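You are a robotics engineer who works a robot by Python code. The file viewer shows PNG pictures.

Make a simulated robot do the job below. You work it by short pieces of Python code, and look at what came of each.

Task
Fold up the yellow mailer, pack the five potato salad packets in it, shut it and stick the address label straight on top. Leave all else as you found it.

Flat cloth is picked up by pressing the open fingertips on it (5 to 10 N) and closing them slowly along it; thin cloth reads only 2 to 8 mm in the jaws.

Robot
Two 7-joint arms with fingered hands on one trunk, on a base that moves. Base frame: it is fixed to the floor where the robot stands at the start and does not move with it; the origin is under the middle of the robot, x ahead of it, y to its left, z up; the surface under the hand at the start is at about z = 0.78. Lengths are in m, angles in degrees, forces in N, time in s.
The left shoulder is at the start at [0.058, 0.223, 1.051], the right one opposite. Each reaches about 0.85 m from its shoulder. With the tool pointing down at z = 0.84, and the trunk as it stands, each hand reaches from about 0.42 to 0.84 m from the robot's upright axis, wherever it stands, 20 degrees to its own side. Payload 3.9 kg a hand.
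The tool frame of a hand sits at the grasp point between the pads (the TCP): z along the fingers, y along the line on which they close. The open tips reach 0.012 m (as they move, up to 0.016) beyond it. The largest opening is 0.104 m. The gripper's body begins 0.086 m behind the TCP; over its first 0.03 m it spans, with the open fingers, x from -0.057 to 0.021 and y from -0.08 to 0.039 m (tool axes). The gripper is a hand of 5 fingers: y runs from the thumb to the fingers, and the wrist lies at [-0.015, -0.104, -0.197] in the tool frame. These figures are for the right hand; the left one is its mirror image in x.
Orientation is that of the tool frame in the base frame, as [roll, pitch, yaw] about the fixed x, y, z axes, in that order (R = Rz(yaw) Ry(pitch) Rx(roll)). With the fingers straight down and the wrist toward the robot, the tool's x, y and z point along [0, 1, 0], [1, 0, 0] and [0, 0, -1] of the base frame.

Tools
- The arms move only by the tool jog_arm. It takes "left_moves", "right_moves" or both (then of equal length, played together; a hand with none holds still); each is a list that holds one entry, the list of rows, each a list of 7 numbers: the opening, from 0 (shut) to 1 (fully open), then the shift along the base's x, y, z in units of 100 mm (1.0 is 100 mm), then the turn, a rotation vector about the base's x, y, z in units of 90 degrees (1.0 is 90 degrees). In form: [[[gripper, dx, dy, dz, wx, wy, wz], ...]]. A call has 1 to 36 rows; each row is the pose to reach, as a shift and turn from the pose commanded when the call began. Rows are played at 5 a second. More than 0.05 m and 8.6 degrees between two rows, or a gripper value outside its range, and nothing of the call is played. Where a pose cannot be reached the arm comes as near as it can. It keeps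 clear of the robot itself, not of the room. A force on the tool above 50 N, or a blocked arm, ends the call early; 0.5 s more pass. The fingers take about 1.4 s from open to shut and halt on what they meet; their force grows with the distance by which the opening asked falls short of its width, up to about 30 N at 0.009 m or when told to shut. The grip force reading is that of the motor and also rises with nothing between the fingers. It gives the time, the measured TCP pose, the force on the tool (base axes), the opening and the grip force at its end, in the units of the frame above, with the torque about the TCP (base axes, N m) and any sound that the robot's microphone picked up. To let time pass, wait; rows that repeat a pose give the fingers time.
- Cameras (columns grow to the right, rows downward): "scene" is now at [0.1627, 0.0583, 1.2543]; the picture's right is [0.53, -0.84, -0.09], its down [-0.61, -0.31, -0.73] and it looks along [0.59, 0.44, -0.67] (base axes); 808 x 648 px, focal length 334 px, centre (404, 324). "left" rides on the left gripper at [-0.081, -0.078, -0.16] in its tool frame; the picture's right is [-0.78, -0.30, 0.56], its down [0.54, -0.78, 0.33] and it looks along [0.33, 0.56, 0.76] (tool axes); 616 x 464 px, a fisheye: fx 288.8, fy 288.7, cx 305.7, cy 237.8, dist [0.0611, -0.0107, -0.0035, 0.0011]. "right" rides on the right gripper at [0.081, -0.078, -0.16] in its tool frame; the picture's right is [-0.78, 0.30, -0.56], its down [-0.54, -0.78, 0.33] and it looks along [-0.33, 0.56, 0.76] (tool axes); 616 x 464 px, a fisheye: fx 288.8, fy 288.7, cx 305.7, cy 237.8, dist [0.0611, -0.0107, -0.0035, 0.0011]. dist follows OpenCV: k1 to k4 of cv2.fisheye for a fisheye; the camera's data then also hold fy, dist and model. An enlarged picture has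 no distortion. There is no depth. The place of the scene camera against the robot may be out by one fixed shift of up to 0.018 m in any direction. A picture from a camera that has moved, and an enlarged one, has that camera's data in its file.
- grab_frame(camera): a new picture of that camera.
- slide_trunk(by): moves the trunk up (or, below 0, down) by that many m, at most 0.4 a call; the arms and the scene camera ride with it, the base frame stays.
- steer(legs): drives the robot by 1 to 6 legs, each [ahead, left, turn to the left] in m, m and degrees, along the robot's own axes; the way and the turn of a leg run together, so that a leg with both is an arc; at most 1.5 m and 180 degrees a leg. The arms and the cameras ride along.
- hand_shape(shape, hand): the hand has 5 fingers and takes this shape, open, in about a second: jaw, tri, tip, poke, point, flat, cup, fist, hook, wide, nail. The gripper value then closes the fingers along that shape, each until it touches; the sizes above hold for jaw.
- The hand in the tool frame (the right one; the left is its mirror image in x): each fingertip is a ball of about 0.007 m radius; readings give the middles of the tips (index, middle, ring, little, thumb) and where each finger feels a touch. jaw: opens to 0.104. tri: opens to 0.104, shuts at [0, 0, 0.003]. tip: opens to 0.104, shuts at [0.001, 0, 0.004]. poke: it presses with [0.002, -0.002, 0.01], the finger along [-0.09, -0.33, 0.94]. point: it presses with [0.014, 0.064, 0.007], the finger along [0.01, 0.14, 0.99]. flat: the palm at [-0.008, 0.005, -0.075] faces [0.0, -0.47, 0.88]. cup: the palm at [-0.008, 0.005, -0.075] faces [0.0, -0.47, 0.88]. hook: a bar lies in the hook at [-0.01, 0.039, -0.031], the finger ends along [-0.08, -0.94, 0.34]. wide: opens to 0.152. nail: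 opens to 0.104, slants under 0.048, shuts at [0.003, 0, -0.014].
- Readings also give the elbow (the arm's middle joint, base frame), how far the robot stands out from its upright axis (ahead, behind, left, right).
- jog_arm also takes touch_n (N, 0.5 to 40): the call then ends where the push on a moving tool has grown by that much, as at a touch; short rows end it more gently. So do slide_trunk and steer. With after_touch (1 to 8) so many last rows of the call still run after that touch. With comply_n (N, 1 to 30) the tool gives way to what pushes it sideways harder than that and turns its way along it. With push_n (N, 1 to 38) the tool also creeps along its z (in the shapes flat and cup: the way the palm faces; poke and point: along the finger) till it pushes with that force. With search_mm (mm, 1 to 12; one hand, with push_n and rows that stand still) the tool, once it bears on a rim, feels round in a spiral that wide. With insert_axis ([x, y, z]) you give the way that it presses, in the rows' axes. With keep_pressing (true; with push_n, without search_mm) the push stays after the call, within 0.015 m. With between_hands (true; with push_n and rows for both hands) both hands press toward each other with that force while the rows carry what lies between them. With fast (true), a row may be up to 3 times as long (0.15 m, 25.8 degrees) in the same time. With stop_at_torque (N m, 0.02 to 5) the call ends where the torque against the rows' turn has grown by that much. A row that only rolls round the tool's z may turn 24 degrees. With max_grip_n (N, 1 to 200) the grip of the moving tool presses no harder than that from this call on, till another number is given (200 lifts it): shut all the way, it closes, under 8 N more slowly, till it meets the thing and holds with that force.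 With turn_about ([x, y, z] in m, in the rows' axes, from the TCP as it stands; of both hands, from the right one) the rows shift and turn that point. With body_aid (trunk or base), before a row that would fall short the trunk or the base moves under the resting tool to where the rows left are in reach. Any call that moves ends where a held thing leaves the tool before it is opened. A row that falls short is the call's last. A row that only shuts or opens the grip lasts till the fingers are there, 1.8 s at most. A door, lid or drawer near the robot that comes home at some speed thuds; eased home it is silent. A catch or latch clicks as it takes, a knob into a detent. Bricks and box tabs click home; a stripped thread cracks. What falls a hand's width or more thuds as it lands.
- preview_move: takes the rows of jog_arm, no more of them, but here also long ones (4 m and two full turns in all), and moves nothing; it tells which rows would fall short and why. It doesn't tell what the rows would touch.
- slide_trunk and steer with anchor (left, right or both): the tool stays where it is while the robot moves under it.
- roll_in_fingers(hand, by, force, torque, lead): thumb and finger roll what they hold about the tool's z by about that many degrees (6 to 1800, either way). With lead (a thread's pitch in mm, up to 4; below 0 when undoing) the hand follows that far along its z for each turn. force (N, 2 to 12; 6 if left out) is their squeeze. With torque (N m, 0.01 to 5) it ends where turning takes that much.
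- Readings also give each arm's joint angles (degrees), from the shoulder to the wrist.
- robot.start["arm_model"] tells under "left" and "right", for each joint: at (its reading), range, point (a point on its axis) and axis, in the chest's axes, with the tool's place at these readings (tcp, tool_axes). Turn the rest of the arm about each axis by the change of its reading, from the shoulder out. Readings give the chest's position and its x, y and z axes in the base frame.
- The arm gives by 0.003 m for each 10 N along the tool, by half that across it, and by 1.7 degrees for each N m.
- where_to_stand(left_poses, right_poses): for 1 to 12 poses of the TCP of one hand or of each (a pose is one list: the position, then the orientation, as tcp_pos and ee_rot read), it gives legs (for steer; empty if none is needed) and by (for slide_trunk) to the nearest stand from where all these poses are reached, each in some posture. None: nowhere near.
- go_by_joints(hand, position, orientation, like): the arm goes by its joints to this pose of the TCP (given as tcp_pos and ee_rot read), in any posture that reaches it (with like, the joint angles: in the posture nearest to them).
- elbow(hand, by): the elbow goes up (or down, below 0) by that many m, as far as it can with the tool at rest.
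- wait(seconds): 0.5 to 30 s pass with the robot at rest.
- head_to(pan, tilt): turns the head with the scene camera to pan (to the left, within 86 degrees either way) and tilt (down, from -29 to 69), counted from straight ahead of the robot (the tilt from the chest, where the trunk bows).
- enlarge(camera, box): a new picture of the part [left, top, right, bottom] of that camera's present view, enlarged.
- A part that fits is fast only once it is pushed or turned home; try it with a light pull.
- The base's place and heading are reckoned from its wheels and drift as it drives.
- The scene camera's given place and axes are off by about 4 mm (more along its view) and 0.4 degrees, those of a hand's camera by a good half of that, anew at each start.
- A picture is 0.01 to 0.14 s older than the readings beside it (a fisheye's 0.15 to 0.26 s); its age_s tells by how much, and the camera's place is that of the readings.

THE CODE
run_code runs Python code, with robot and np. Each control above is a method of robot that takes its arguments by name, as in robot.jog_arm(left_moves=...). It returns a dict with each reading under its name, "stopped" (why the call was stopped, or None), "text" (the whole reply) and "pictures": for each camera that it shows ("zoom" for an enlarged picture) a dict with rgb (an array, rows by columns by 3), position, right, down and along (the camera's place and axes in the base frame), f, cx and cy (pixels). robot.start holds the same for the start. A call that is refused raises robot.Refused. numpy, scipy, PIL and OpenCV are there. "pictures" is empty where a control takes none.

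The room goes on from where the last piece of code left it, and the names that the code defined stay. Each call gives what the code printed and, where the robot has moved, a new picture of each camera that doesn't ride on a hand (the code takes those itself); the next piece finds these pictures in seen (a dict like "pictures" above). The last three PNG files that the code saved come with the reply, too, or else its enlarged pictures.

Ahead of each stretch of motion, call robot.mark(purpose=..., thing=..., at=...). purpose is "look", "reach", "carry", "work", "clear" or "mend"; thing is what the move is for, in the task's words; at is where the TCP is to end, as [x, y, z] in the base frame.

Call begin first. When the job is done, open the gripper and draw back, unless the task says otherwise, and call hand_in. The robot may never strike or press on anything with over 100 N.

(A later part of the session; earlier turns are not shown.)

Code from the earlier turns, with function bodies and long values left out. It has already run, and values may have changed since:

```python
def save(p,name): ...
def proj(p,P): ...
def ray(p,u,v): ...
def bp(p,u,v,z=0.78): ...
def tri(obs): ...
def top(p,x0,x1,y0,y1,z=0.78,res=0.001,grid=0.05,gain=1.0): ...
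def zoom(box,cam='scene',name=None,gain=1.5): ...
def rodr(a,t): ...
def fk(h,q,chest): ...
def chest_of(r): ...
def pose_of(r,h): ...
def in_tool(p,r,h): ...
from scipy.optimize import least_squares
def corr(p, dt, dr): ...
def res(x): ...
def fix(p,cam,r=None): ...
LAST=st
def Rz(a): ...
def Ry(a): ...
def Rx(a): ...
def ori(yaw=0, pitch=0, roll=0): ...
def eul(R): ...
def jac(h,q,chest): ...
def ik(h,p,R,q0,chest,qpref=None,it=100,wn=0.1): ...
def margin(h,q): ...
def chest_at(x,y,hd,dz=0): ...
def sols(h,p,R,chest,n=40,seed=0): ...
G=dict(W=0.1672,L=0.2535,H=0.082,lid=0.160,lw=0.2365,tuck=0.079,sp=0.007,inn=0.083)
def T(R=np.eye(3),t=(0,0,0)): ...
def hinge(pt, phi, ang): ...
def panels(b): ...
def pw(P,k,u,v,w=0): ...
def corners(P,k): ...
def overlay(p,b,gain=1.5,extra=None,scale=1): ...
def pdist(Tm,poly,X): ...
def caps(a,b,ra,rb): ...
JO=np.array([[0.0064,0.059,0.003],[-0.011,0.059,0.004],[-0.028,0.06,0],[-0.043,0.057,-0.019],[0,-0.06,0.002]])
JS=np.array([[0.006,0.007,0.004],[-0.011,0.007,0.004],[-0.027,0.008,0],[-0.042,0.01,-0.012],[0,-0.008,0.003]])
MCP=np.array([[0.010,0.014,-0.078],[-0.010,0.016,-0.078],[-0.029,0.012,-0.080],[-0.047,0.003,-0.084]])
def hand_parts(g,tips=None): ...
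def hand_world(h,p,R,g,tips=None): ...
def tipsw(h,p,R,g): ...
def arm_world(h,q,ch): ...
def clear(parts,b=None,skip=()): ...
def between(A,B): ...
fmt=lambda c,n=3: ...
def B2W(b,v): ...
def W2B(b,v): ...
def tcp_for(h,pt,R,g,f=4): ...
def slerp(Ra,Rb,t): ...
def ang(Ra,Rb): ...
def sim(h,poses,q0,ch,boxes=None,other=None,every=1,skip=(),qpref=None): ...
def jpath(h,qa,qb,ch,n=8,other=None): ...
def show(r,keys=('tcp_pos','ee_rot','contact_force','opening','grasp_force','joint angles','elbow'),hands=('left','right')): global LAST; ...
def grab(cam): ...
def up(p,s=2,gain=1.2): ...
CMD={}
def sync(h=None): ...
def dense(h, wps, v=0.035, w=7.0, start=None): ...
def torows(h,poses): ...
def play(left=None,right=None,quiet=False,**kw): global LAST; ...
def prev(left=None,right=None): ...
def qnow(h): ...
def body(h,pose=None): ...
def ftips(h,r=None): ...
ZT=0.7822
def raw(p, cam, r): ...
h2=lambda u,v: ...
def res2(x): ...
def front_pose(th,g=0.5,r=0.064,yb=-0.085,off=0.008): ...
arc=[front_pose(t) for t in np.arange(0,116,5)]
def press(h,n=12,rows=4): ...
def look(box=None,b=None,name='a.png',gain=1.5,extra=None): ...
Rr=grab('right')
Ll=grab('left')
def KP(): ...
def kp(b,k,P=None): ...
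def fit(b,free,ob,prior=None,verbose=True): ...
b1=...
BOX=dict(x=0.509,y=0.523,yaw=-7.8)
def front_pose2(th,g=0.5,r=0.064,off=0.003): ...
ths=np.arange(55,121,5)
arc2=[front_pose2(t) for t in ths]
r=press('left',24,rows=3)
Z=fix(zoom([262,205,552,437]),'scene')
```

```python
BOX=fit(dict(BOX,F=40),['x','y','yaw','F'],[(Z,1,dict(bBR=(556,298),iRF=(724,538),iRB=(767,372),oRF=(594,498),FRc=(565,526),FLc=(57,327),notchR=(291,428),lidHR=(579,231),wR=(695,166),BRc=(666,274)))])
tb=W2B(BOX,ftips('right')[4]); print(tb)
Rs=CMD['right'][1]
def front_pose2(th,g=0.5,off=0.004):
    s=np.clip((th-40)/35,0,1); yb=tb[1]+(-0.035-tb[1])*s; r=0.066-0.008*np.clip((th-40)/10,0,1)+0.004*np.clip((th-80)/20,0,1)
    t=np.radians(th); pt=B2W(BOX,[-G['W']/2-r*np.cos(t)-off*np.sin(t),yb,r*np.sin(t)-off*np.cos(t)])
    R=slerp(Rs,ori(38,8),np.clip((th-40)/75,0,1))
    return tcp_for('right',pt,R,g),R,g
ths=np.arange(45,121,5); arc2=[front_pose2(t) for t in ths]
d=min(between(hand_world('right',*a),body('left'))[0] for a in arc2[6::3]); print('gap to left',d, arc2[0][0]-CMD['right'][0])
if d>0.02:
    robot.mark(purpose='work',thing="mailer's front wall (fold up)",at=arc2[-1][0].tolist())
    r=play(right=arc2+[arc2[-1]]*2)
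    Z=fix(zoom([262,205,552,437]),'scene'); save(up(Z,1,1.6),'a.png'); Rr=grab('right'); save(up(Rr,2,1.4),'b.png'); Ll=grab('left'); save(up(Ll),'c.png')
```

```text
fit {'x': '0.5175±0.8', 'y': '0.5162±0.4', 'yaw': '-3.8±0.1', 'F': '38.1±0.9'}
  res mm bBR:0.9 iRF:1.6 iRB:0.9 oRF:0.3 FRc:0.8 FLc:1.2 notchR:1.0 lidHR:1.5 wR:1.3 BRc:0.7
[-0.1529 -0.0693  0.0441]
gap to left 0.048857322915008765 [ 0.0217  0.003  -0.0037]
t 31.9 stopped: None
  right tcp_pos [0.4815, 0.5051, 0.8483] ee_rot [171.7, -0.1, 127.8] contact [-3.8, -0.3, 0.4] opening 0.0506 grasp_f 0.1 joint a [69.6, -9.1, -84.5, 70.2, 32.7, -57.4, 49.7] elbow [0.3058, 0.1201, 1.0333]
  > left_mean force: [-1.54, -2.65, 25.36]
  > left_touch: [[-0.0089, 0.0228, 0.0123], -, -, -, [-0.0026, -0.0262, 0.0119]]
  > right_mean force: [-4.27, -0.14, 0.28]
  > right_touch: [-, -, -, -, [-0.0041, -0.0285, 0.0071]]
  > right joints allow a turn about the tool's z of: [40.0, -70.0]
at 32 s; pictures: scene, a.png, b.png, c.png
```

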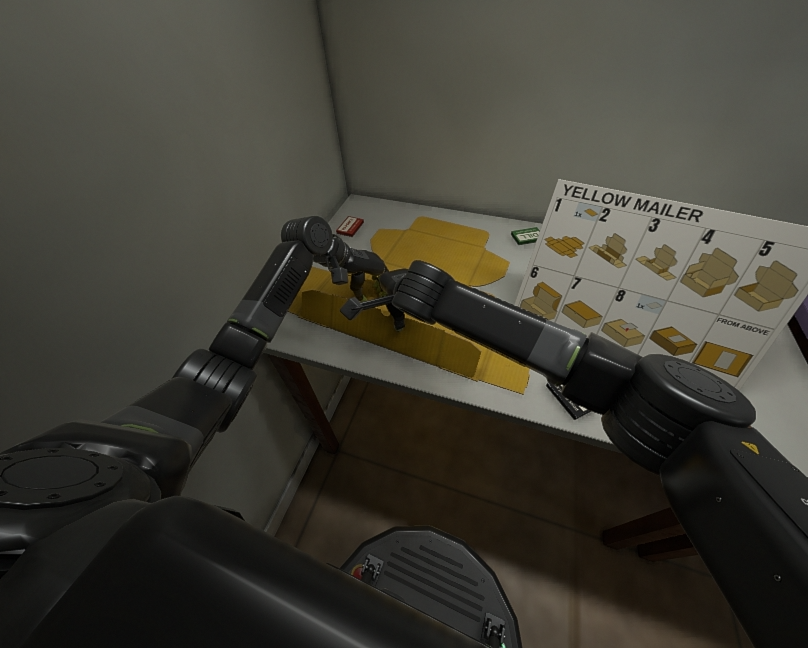

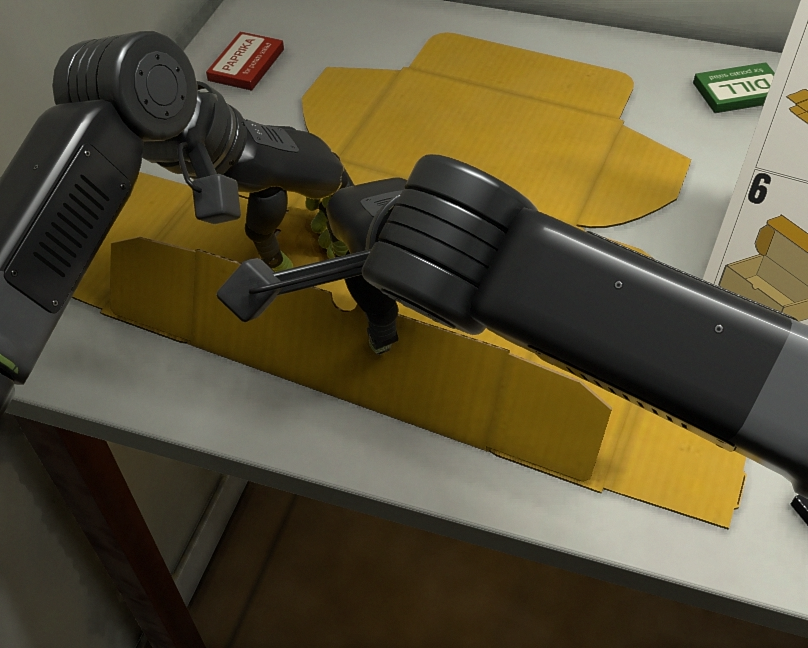

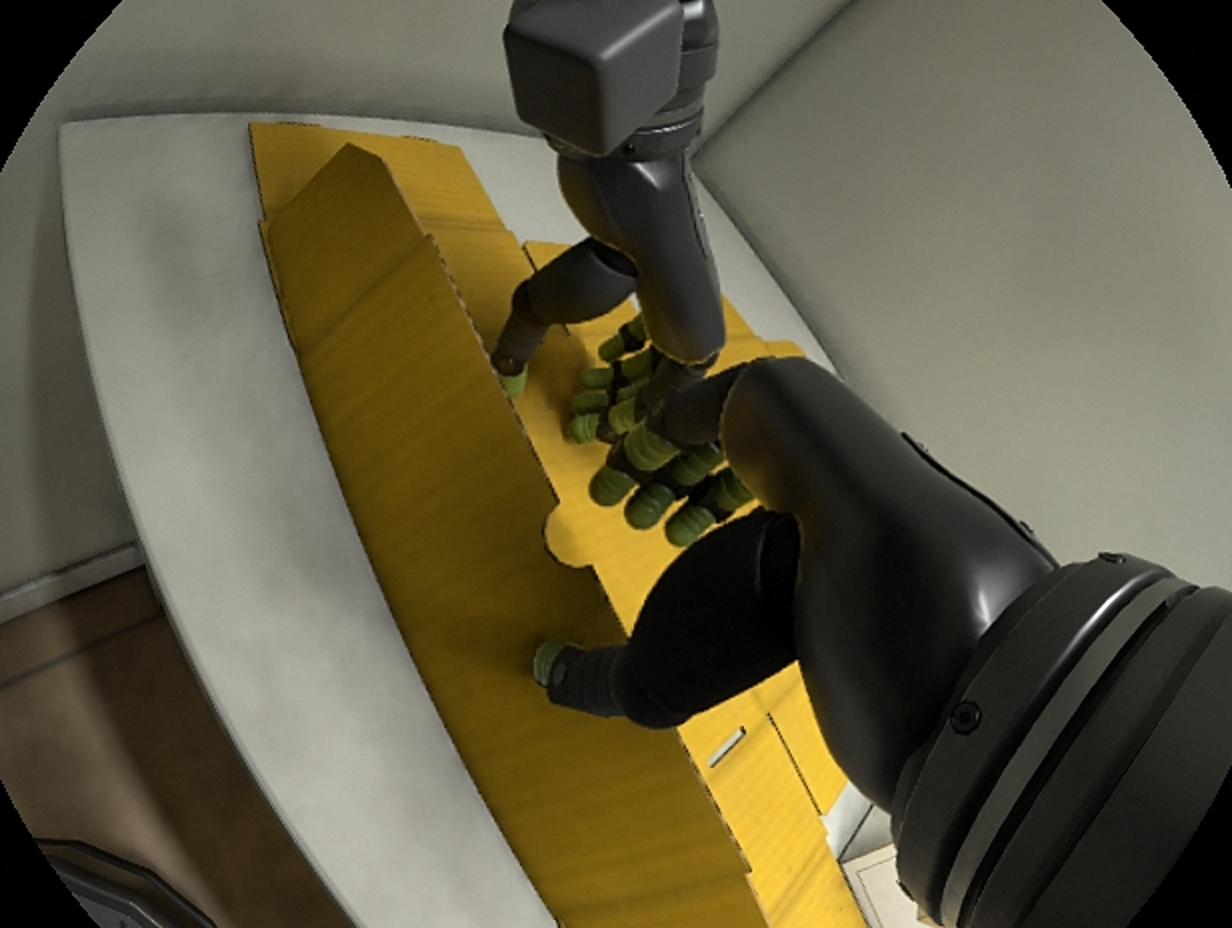

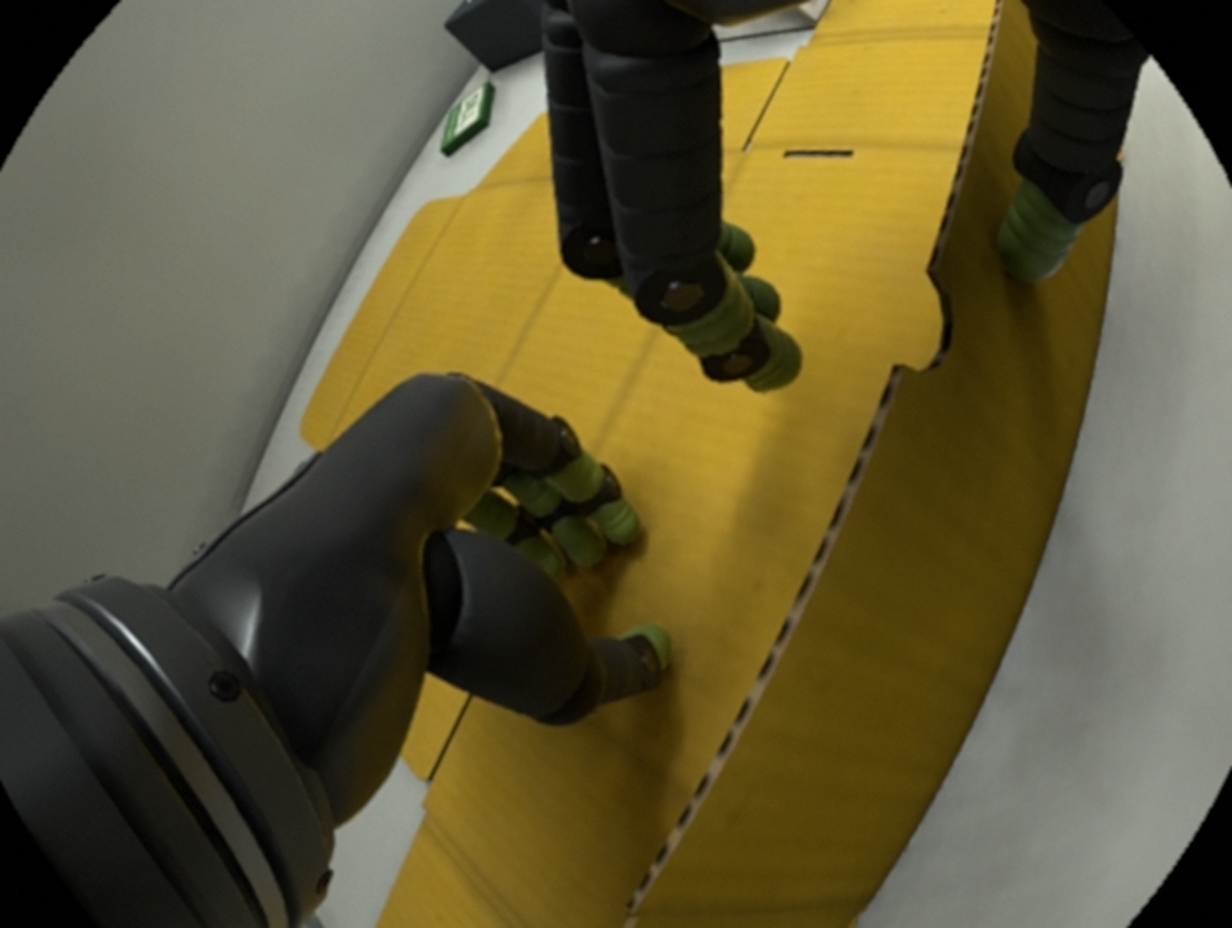

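```python
bA=fit(dict(BOX,F=110),['x','y','yaw','F'],[(Z,1,dict(iRF=(729,527),oRF=(602,491),FRc=(611,410),FLc=(111,244),FtR=(510,350),FtL=(196,250),bFR=(488,450),bFL=(187,343),lidHR=(577,225),wR=(691,160))),
  (Rr,2,dict(FtL=(432,236),FLc=(350,144),notchL=(558,503),notchR=(592,566),FtR=(751,871),bFL=(297,351))),(Ll,2,dict(notchL=(897,367),notchR=(931,268),bBR=(746,149)))])
p,R,g=CMD['right']
robot.mark(purpose='work',thing="mailer's front wall (let it spring back)",at=(p+[-0.028,0,0.004]).tolist())
r=play(right=dense('right',[(p+[-0.028,0,0.004],None,None,3)]))
Z=fix(zoom([262,205,552,437]),'scene'); save(up(Z,1,1.6),'a.png'); Rr=grab('right'); save(up(Rr,2,1.4),'b.png'); Ll=grab('left'); save(up(Ll),'c.png')
```

```text
fit {'x': '0.5221±0.6', 'y': '0.5163±0.4', 'yaw': '-2.8±0.1', 'F': '115.6±0.7'}
  res mm iRF:2.1 oRF:2.4 FRc:1.3 FLc:1.5 FtR:1.6 FtL:0.2 bFR:1.7 bFL:1.5 lidHR:1.4 wR:0.9 FtL:2.3 FLc:3.1 notchL:4.1 notchR:2.2 FtR:2.6 bFL:3.7 notchL:0.4 notchR:2.8 bBR:2.0
t 33.1 stopped: None
  right tcp_pos [0.4555, 0.5057, 0.8521] ee_rot [171.7, 0.0, 127.7] contact [-1.7, 0.5, 0.6] opening 0.0504 grasp_f 0.1 joint a [68.5, -8.0, -84.9, 76.7, 29.9, -61.8, 53.4] elbow [0.3063, 0.1133, 1.0296]
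  > left_touch: [[-0.0101, 0.0245, 0.0118], -, -, -, [-0.0041, -0.0262, 0.0121]]
  > right_touch: [-, -, -, -, [-0.0055, -0.0266, 0.0038]]
  > right joints allow a turn about the tool's z of: [40.0, -80.0]
at 33 s; pictures: scene, a.png, b.png, c.png
```

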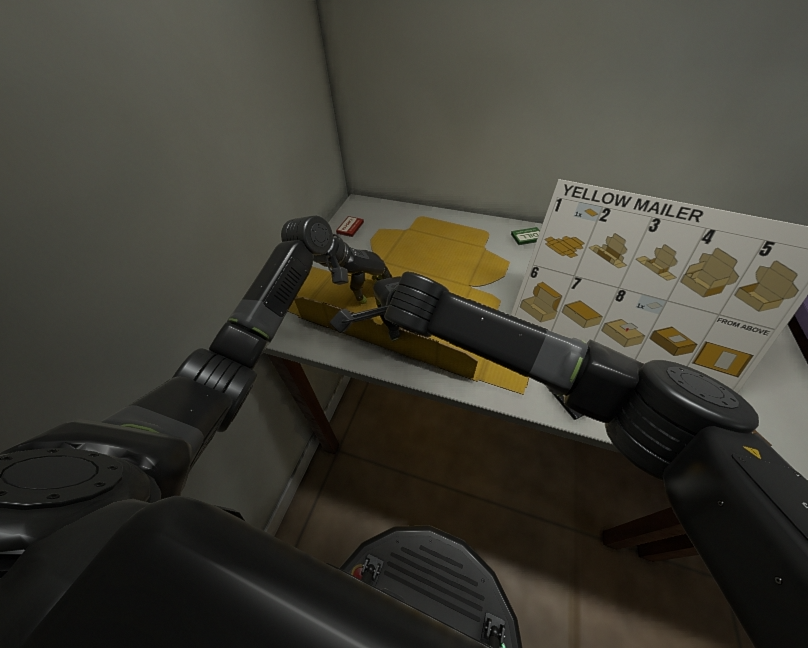

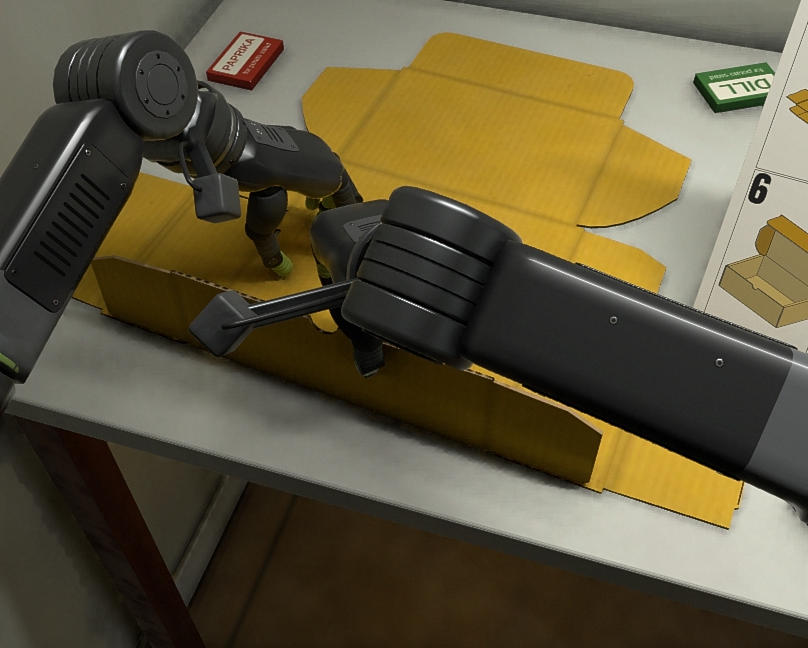

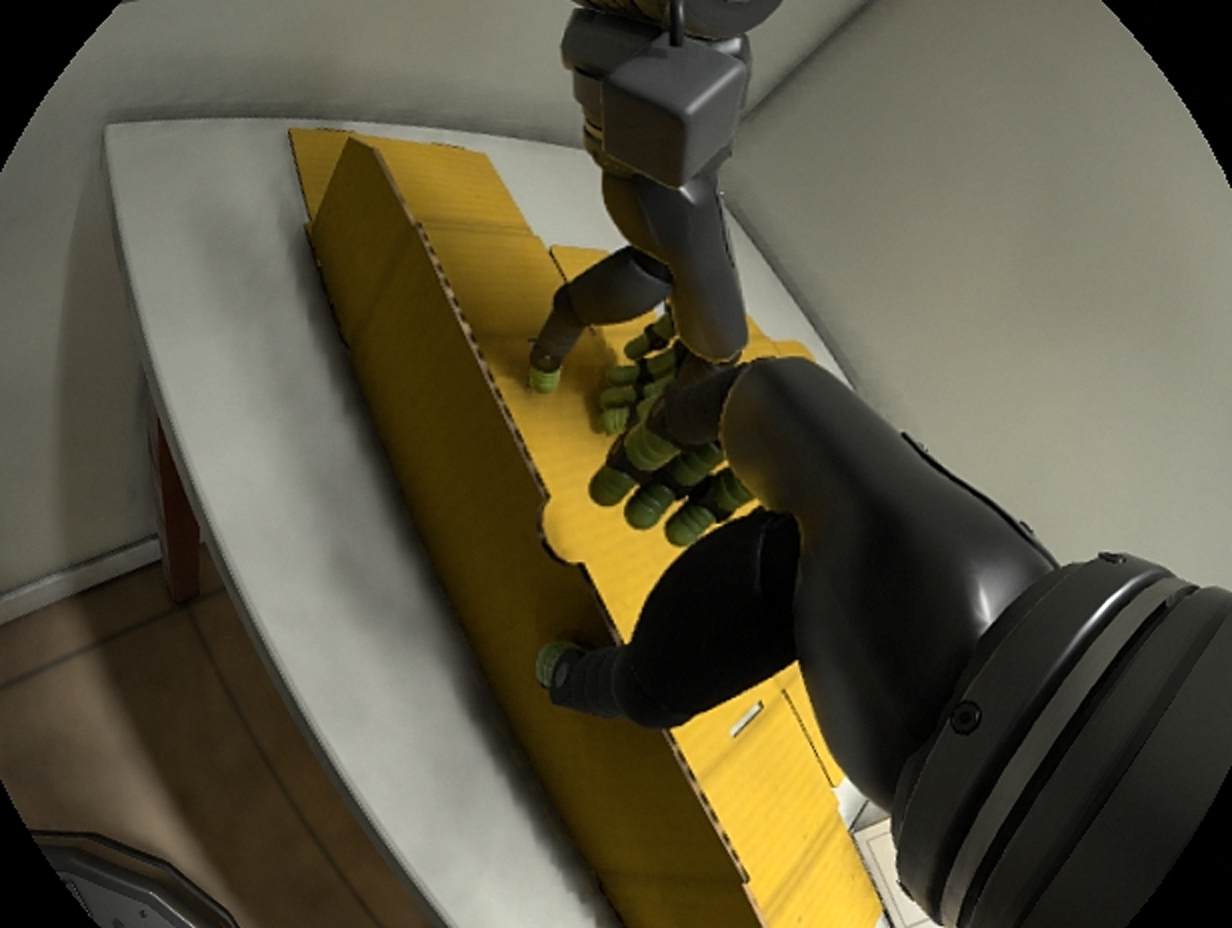

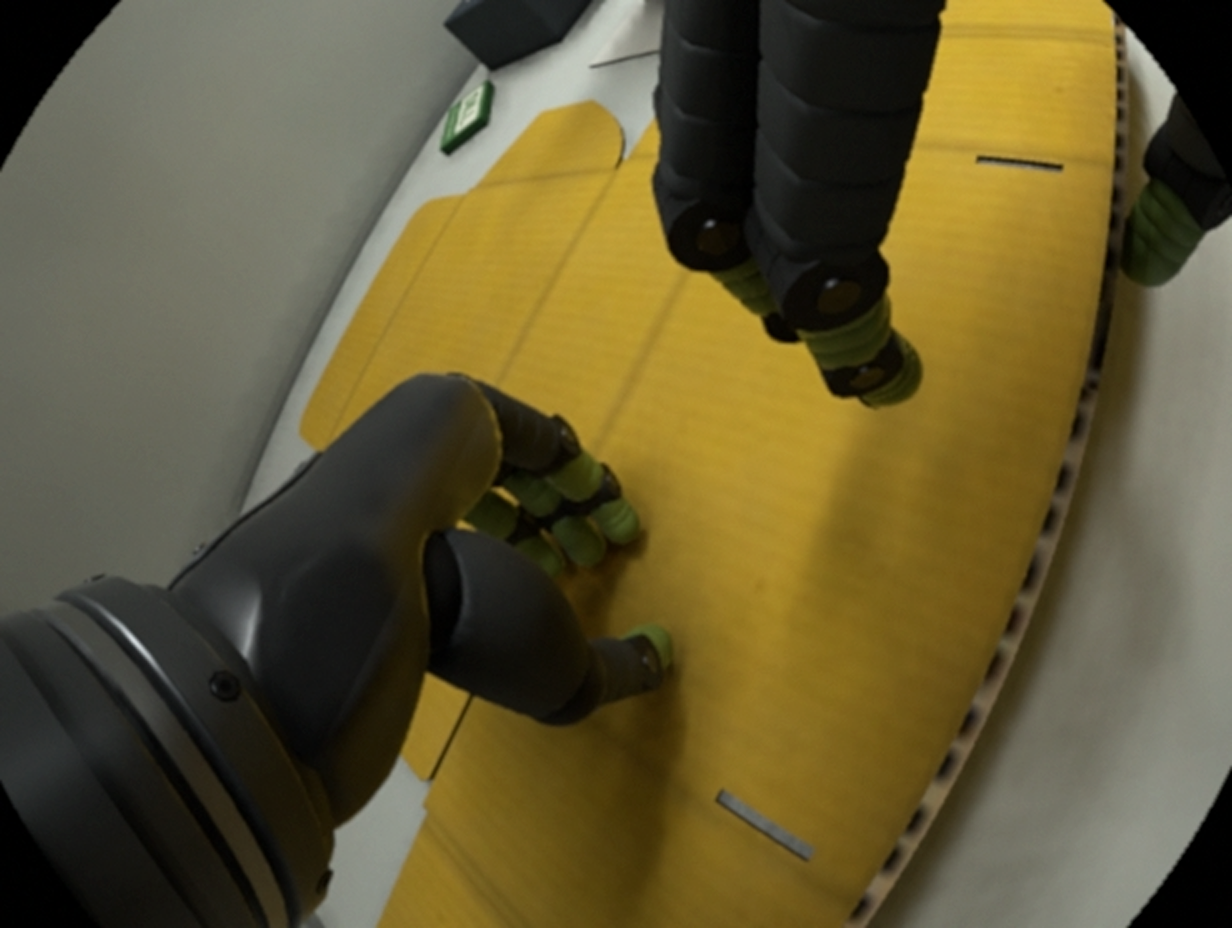

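```python
A=in_tool(Ll,LAST,'right')
def onx(A,u,v,x0,s=2):
    d=ray(A,(u+0.5)/s-0.5,(v+0.5)/s-0.5); return A['position']+d*(x0-A['position'][0])/d[0]
print('PIP',onx(A,836,296,0.017),'DIP',onx(A,868,378,0.015),'tip',onx(A,893,372,0.006),'thumb tip',onx(A,1155,255,0.0),LAST['right_fingertips'])
bB=fit(bA,['F'],[(Z,1,dict(FRc=(602,435),FLc=(92,263),FtR=(493,378),FtL=(171,270))),(Rr,2,dict(FtL=(418,224),notchL=(549,496),notchR=(583,564),FtR=(747,881)))])
p,R,g=arc2[-1]; pe=p+Rz(-3)@[0.0063,0,-0.0035]; pr=p+[-0.040,0,0.004]
robot.mark(purpose='work',thing="mailer's front wall (fold up)",at=pr.tolist())
r=play(right=dense('right',[(p+[-0.01,0,0.002],None,None,2),(pe,None,None,2),(pe,None,None,1)]))
Z0=fix(zoom([262,205,552,437]),'scene'); save(up(Z0,1,1.6),'a.png')
r=play(right=dense('right',[(p+[-0.012,0,0.003],None,None,2),(pr,None,None,3)]))
Z=fix(zoom([262,205,552,437]),'scene'); save(up(Z,1,1.6),'b.png'); Rr=grab('right'); save(up(Rr,2,1.4),'c.png'); Ll=grab('left')
```

```text
PIP [ 0.017   0.0404 -0.037 ] DIP [ 0.015   0.0375 -0.0128] tip [0.006  0.0303 0.0029] thumb tip [ 0.     -0.0344  0.0022] [[0.0061, 0.0336, 0.004], [-0.0113, 0.0339, 0.0037], [-0.0262, 0.0341, -0.0004], [-0.0435, 0.0347, -0.0111], [-0.0014, -0.0322, 0.0032]]
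fit {'F': '93.1±0.4'}
  res mm FRc:1.6 FLc:2.6 FtR:0.2 FtL:0.4 FtL:1.3 notchL:3.2 notchR:1.8 FtR:1.7
t 34.9 stopped: None
  right tcp_pos [0.4892, 0.5052, 0.8426] ee_rot [172.1, 0.0, 127.8] contact [-3.6, -0.1, 0.3] opening 0.0532 grasp_f 0.0 joint a [68.9, -9.5, -83.8, 68.3, 32.7, -56.7, 48.2] elbow [0.3059, 0.1221, 1.0326]
  > left_touch: [[-0.0098, 0.024, 0.0119], [0.0066, 0.0208, 0.012], -, -, [-0.0034, -0.0262, 0.0109]]
  > right_touch: [-, -, -, -, [-0.0034, -0.0338, 0.0074]]
  > right joints allow a turn about the tool's z of: [40.0, -70.0]
t 37.3 stopped: None
  right tcp_pos [0.4442, 0.5048, 0.8515] ee_rot [171.7, 0.1, 127.8] contact [-1.1, 0.8, 1.3] opening 0.0521 grasp_f 0.1 joint a [71.1, -7.7, -88.7, 78.7, 31.2, -61.6, 57.8] elbow [0.3123, 0.1138, 1.0403]
  > left_touch: [[-0.0101, 0.0237, 0.0123], -, -, -, [-0.0038, -0.0272, 0.0115]]
  > right_touch: [-, -, -, -, [-0.004, -0.0298, 0.0036]]
  > right joints allow a turn about the tool's z of: [40.0, -90.0]
at 37 s; pictures: scene, a.png, b.png, c.png
```

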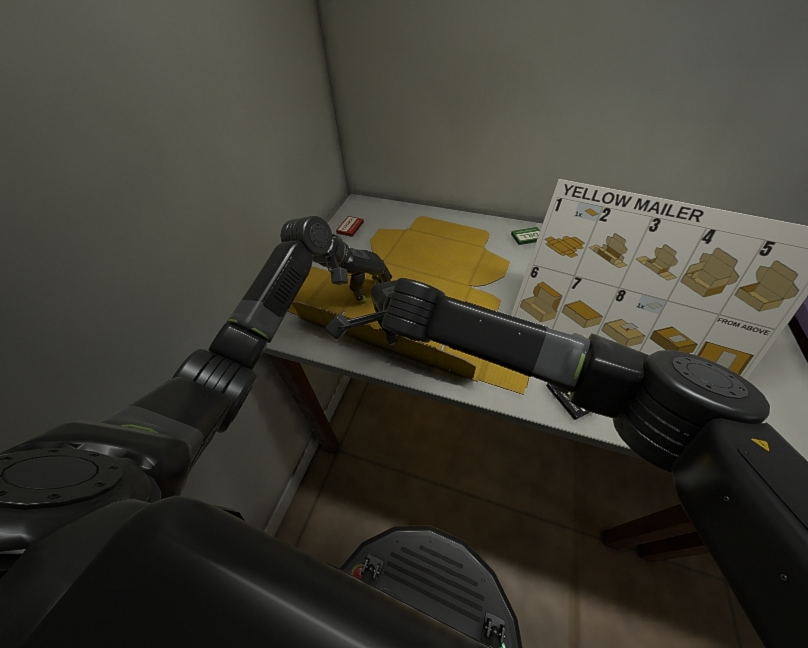

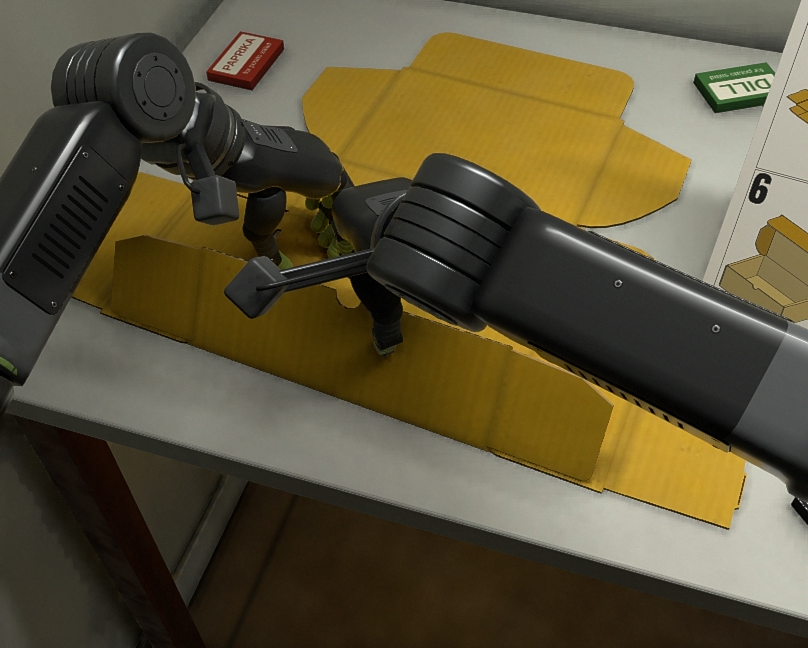

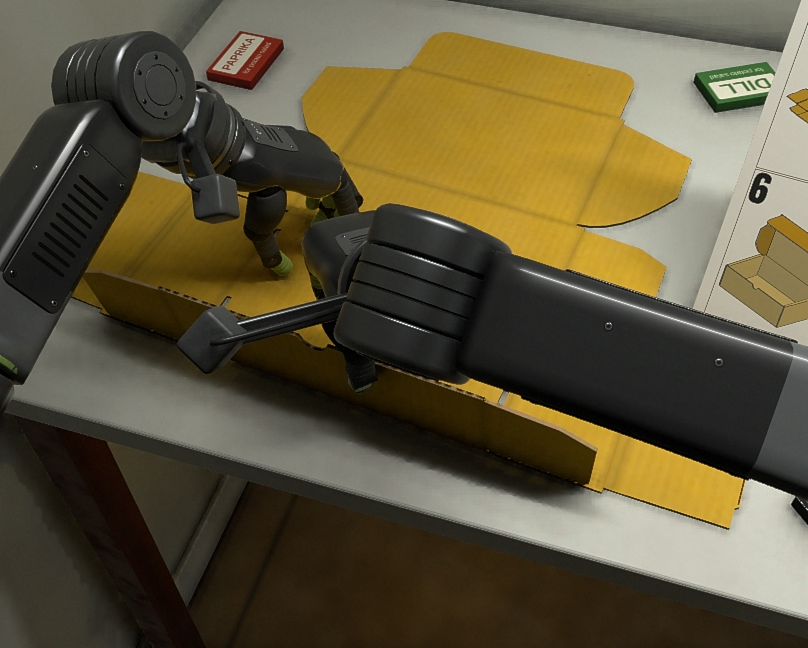

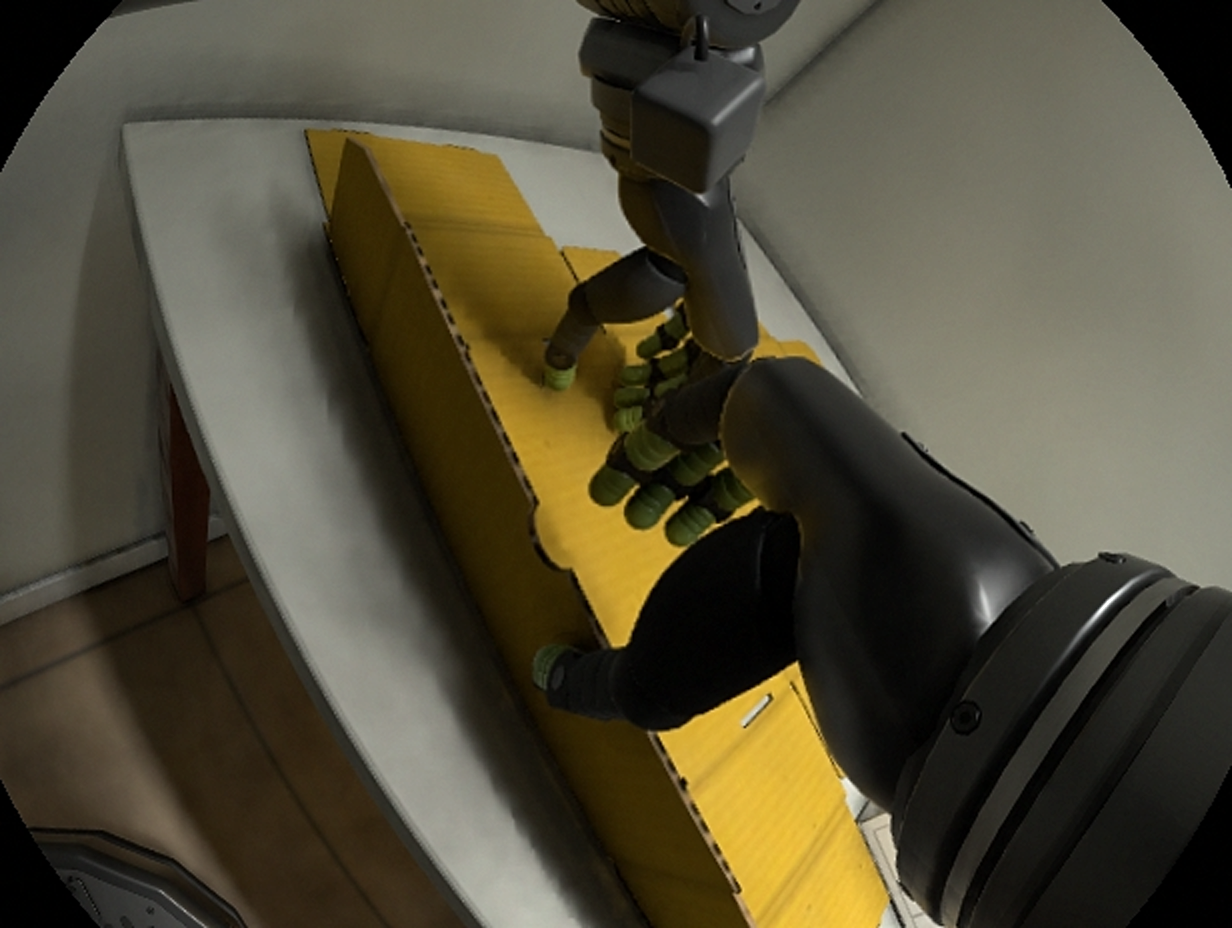

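```python
b122=fit(bA,['F'],[(Z0,1,dict(FRc=(614,406),FLc=(116,241),FtR=(513,347),FtL=(201,246)))])
bC=fit(bA,['F'],[(Z,1,dict(FRc=(596,451),FLc=(85,273),FtR=(486,399),FtL=(159,286))),(Rr,2,dict(FtL=(408,224),notchL=(537,502),notchR=(573,571),FtR=(741,893)))])
p2=pr+[-0.020,0,-0.004]
r=play(right=dense('right',[(p2,None,None,2)]))
Z=fix(zoom([262,205,552,437]),'scene'); save(up(Z,1,1.6),'b.png'); Rr=grab('right'); save(up(Rr,2,1.4),'c.png'); Ll=grab('left')
```

```text
fit {'F': '121.6±1.1'}
  res mm FRc:2.1 FLc:2.1 FtR:1.0 FtL:1.2
fit {'F': '82.2±0.5'}
  res mm FRc:2.3 FLc:2.4 FtR:2.3 FtL:1.4 FtL:3.0 notchL:5.0 notchR:3.0 FtR:3.2
t 38.2 stopped: None
  right tcp_pos [0.4262, 0.5041, 0.8474] ee_rot [171.7, 0.1, 127.8] contact [0.0, -0.9, 0.3] opening 0.0515 grasp_f 0.2 joint a [69.8, -6.9, -89.3, 83.0, 28.8, -64.3, 60.4] elbow [0.3116, 0.1079, 1.0308]
  > left_touch: [[-0.0105, 0.0238, 0.0116], -, -, -, [-0.0039, -0.0266, 0.0118]]
  > right joints allow a turn about the tool's z of: [40.0, -100.0]
at 38 s; pictures: scene, b.png, c.png
```

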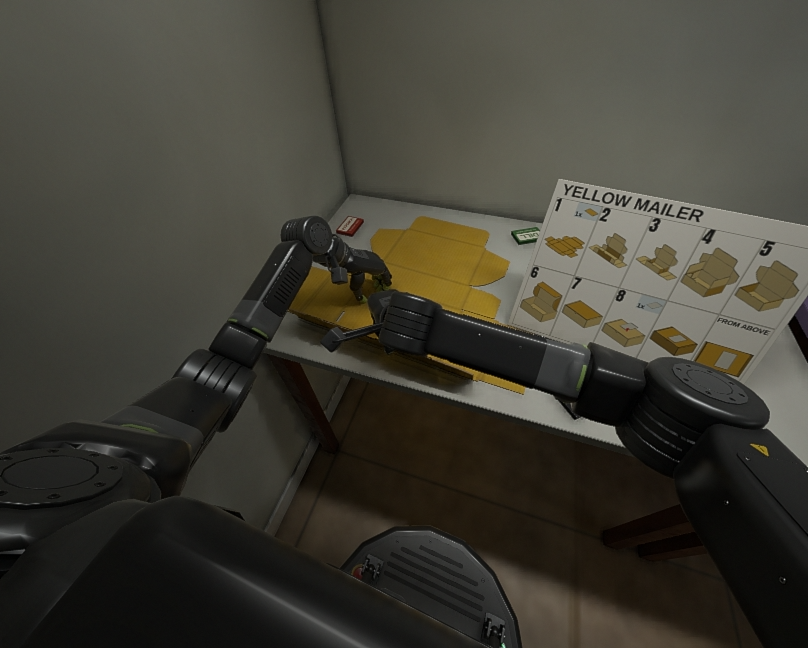

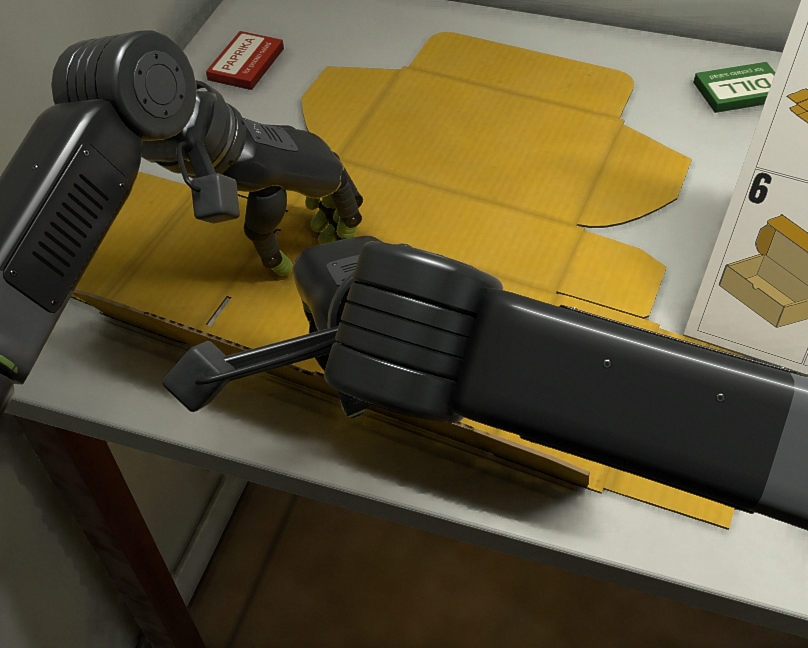

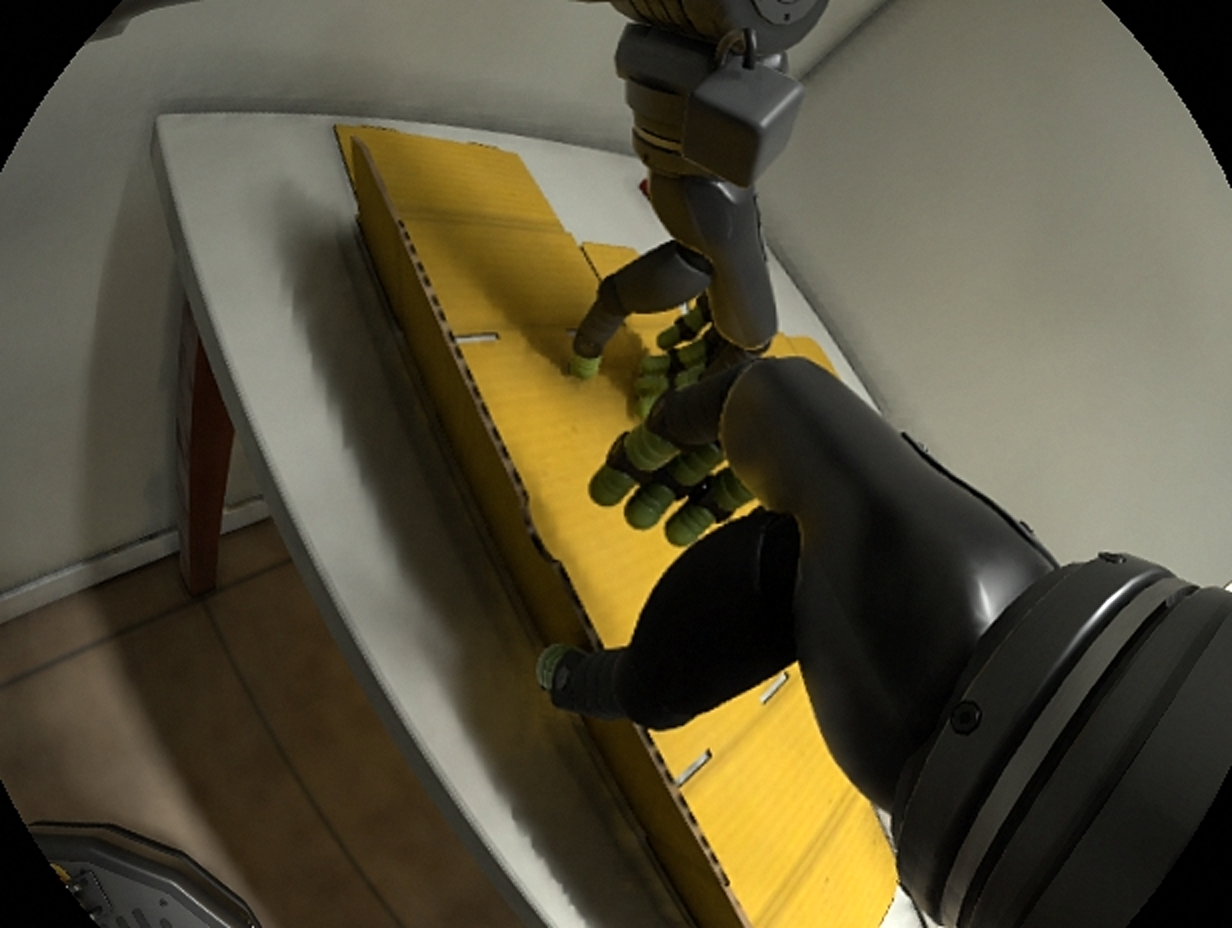

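```python
bD=fit(bA,['F'],[(Z,1,dict(FRc=(589,475),FtL=(145,312))),(Rr,2,dict(FtL=(401,219),notchL=(526,497),notchR=(560,563),FtR=(729,884)))])
BOX=dict(bA,F=bD['F'])
def hand_parts(g,tips=None):
    tips=JS+(JO-JS)*g if tips is None else np.array(tips); parts={}
    dy=np.interp(g,[0,0.5,1],[0.012,0.007,-0.005]); py=np.interp(g,[0,0.5,1],[0.024,0.009,-0.014]); dz=np.interp(g,[0,0.5,1],[-0.012,-0.016,-0.016]); pz=np.interp(g,[0,0.5,1],[-0.034,-0.040,-0.039])
    for i,nm_ in enumerate(['idx','mid','ring','lit']):
        tp=tips[i]; dip=tp+[0.001,dy,dz]; pip=tp+[0.003,py,pz]
        if i==3: pip=tp+[0,py-0.006,pz+0.006]
        parts[nm_]=np.vstack([caps(tp,dip,0.0072,0.008),caps(dip,pip,0.008,0.009),caps(pip,MCP[i],0.009,0.011)])
    tp=tips[4]; ip=tp+[0,np.interp(g,[0,0.5,1],[-0.014,-0.008,0.008]),np.interp(g,[0,0.5,1],[-0.014,-0.018,-0.018])]; mp=np.array([0.003,np.interp(g,[0,0.5,1],[-0.040,-0.045,-0.042]),-0.048])
    parts['thumb']=np.vstack([caps(tp,ip,0.0075,0.010),caps(ip,mp,0.0095,0.011),caps(mp,[0.005,-0.027,-0.088],0.013,0.016)])
    parts['palm']=np.vstack([caps([xx,0.008,-0.088],[xx*0.6-0.006,-0.045,-0.122],0.014,0.022) for xx in (0.008,-0.01,-0.028,-0.044)])
    parts['wrist']=np.vstack([caps([-0.015,-0.053,-0.129],[-0.015,-0.08,-0.165],0.034,0.036),caps([-0.015,-0.09,-0.178],[-0.015,-0.1044,-0.197],0.045,0.052)])
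    parts['cam']=np.vstack([[[0.084,-0.085,-0.170,0.022]],caps([0.07,-0.08,-0.167],[0.02,-0.072,-0.155],0.009,0.009)])
    return parts
Rs=CMD['right'][1]; yb0=W2B(BOX,ftips('right')[4])[1]; print(yb0)
def front_pose3(th,g=0.5,r=0.060,off=0.0045):
    t=np.radians(th); pt=B2W(BOX,[-G['W']/2-r*np.cos(t)-off*np.sin(t),yb0,r*np.sin(t)-off*np.cos(t)])
    R=slerp(Rs,ori(35,-4),np.clip((th-90)/55,0,1))
    return tcp_for('right',pt,R,g),R,g
print(front_pose3(121.6)[0],pe)
ths=np.r_[80,95,110,120,128,135,140,145]; arc3=[front_pose3(t) for t in ths]
Q=sim('right',arc3,qnow('right'),chest_of(LAST),[dict(BOX,F=t) for t in ths],body('left'))
print(fmt(clear(body('left'),dict(BOX,F=150),skip=('base','table'))))
prev(right=arc3)
```

```text
fit {'F': '67.3±0.5'}
  res mm FRc:3.3 FtL:2.3 FtL:2.2 notchL:2.6 notchR:1.3 FtR:2.0
-0.03792178136491798
[0.4921 0.5012 0.8398] [0.4921 0.5051 0.8426]
0 [0.449 0.504 0.849] e0 [ 71  -8 -89  78  31 -61  57] m15 | thumb/F:-4 idx/F:34 mid/F:45 thumb/base:52 | other palm/cam:46
1 [0.464 0.503 0.85 ] e0 [ 72  -8 -88  74  34 -60  54] m15 | thumb/F:-4 idx/F:33 mid/F:44 thumb/base:52 | other palm/cam:49
2 [0.48  0.502 0.846] e0 [ 73 -11 -87  67  40 -59  49] m12 | thumb/F:-4 idx/F:30 mid/F:41 thumb/base:49 | other idx/palm:48
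3 [0.491 0.501 0.841] e0 [ 73 -13 -87  62  43 -58  46] m10 | thumb/F:-4 idx/F:28 mid/F:39 thumb/base:46 | other idx/palm:41
4 [0.498 0.501 0.836] e0 [ 73 -14 -86  57  46 -58  43] m9 | thumb/F:-4 idx/F:27 mid/F:37 mid/base:40 | other idx/idx:36
5 [0.504 0.5   0.83 ] e0 [ 73 -16 -86  53  48 -58  40] m7 | thumb/F:-4 idx/F:25 mid/base:34 idx/base:34 | other idx/idx:33
6 [0.508 0.5   0.826] e0 [ 73 -17 -85  49  49 -57  38] m6 | thumb/F:-4 idx/F:25 mid/base:29 idx/base:29 | other idx/idx:30
7 [0.512 0.5   0.821] e0 [ 73 -19 -85  46  50 -57  36] m4 | thumb/F:-4 mid/base:24 idx/F:24 idx/base:24 | other idx/idx:28
thumb/F:-0 thumb/FL:14 ring/B:14
every row is in reach
at 38 s; pictures: scene
```

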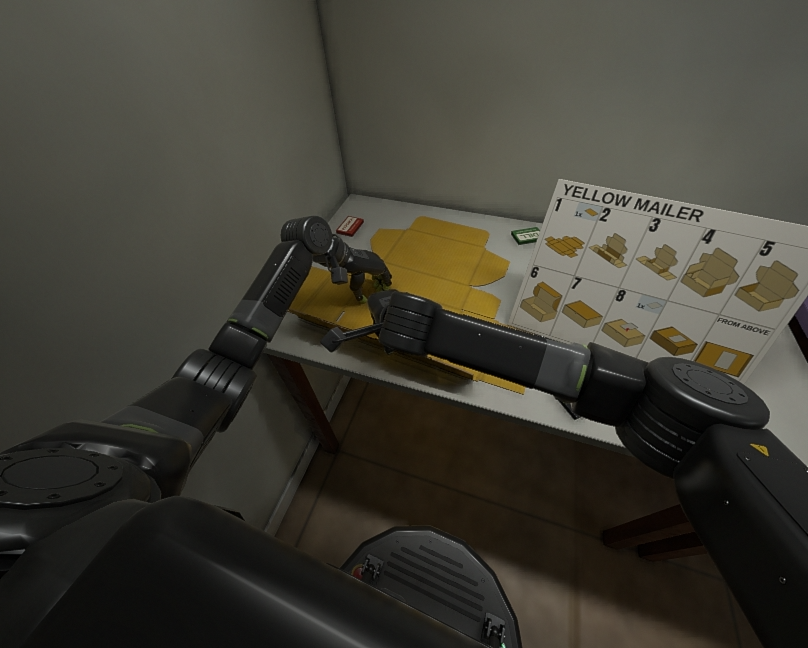

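```python
robot.mark(purpose='work',thing="mailer's front wall (over-fold)",at=arc3[-1][0].tolist())
r=play(right=arc3+[arc3[-1]]*2)
Z0=fix(zoom([262,205,552,437]),'scene'); save(up(Z0,1,1.6),'a.png'); Ll0=grab('left')
back=[front_pose3(t) for t in (135,120,105,90,78,70)]
r=play(right=back)
Z=fix(zoom([262,205,552,437]),'scene'); save(up(Z,1,1.6),'b.png'); Rr=grab('right'); save(up(Rr,2,1.4),'c.png'); Ll=grab('left')
```

```text
t 40.9 stopped: None
  right tcp_pos [0.5065, 0.5012, 0.8255] ee_rot [-175.7, -0.1, 124.8] contact [-7.6, -1.3, 8.4] opening 0.0549 grasp_f 0.1 joint a [73.2, -18.7, -84.6, 46.4, 50.2, -57.9, 36.0] elbow [0.3003, 0.1724, 1.0592]
  > left_mean force: [0.26, -1.16, 22.39]
  > left_touch: [[-0.0091, 0.0228, 0.0126], -, -, -, [-0.0037, -0.0252, 0.0126]]
  > right_mean force: [-7.04, -0.17, 8.94]
  > right_touch: [-, -, -, -, [-0.0035, -0.0393, 0.0095]]
  > right joints allow a turn about the tool's z of: [20.0, -40.0]
t 42.5 stopped: None
  right tcp_pos [0.4368, 0.5017, 0.8456] ee_rot [171.9, 0.0, 128.1] contact [0.0, -0.4, -0.2] opening 0.0507 grasp_f 0.1 joint a [70.6, -6.8, -89.7, 80.9, 30.2, -62.0, 59.4] elbow [0.3089, 0.1091, 1.0376]
  > left_touch: [[-0.0098, 0.0241, 0.0119], -, -, -, [-0.0043, -0.026, 0.0119]]
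  > right joints allow a turn about the tool's z of: [40.0, -90.0]
at 43 s; pictures: scene, a.png, b.png, c.png
```

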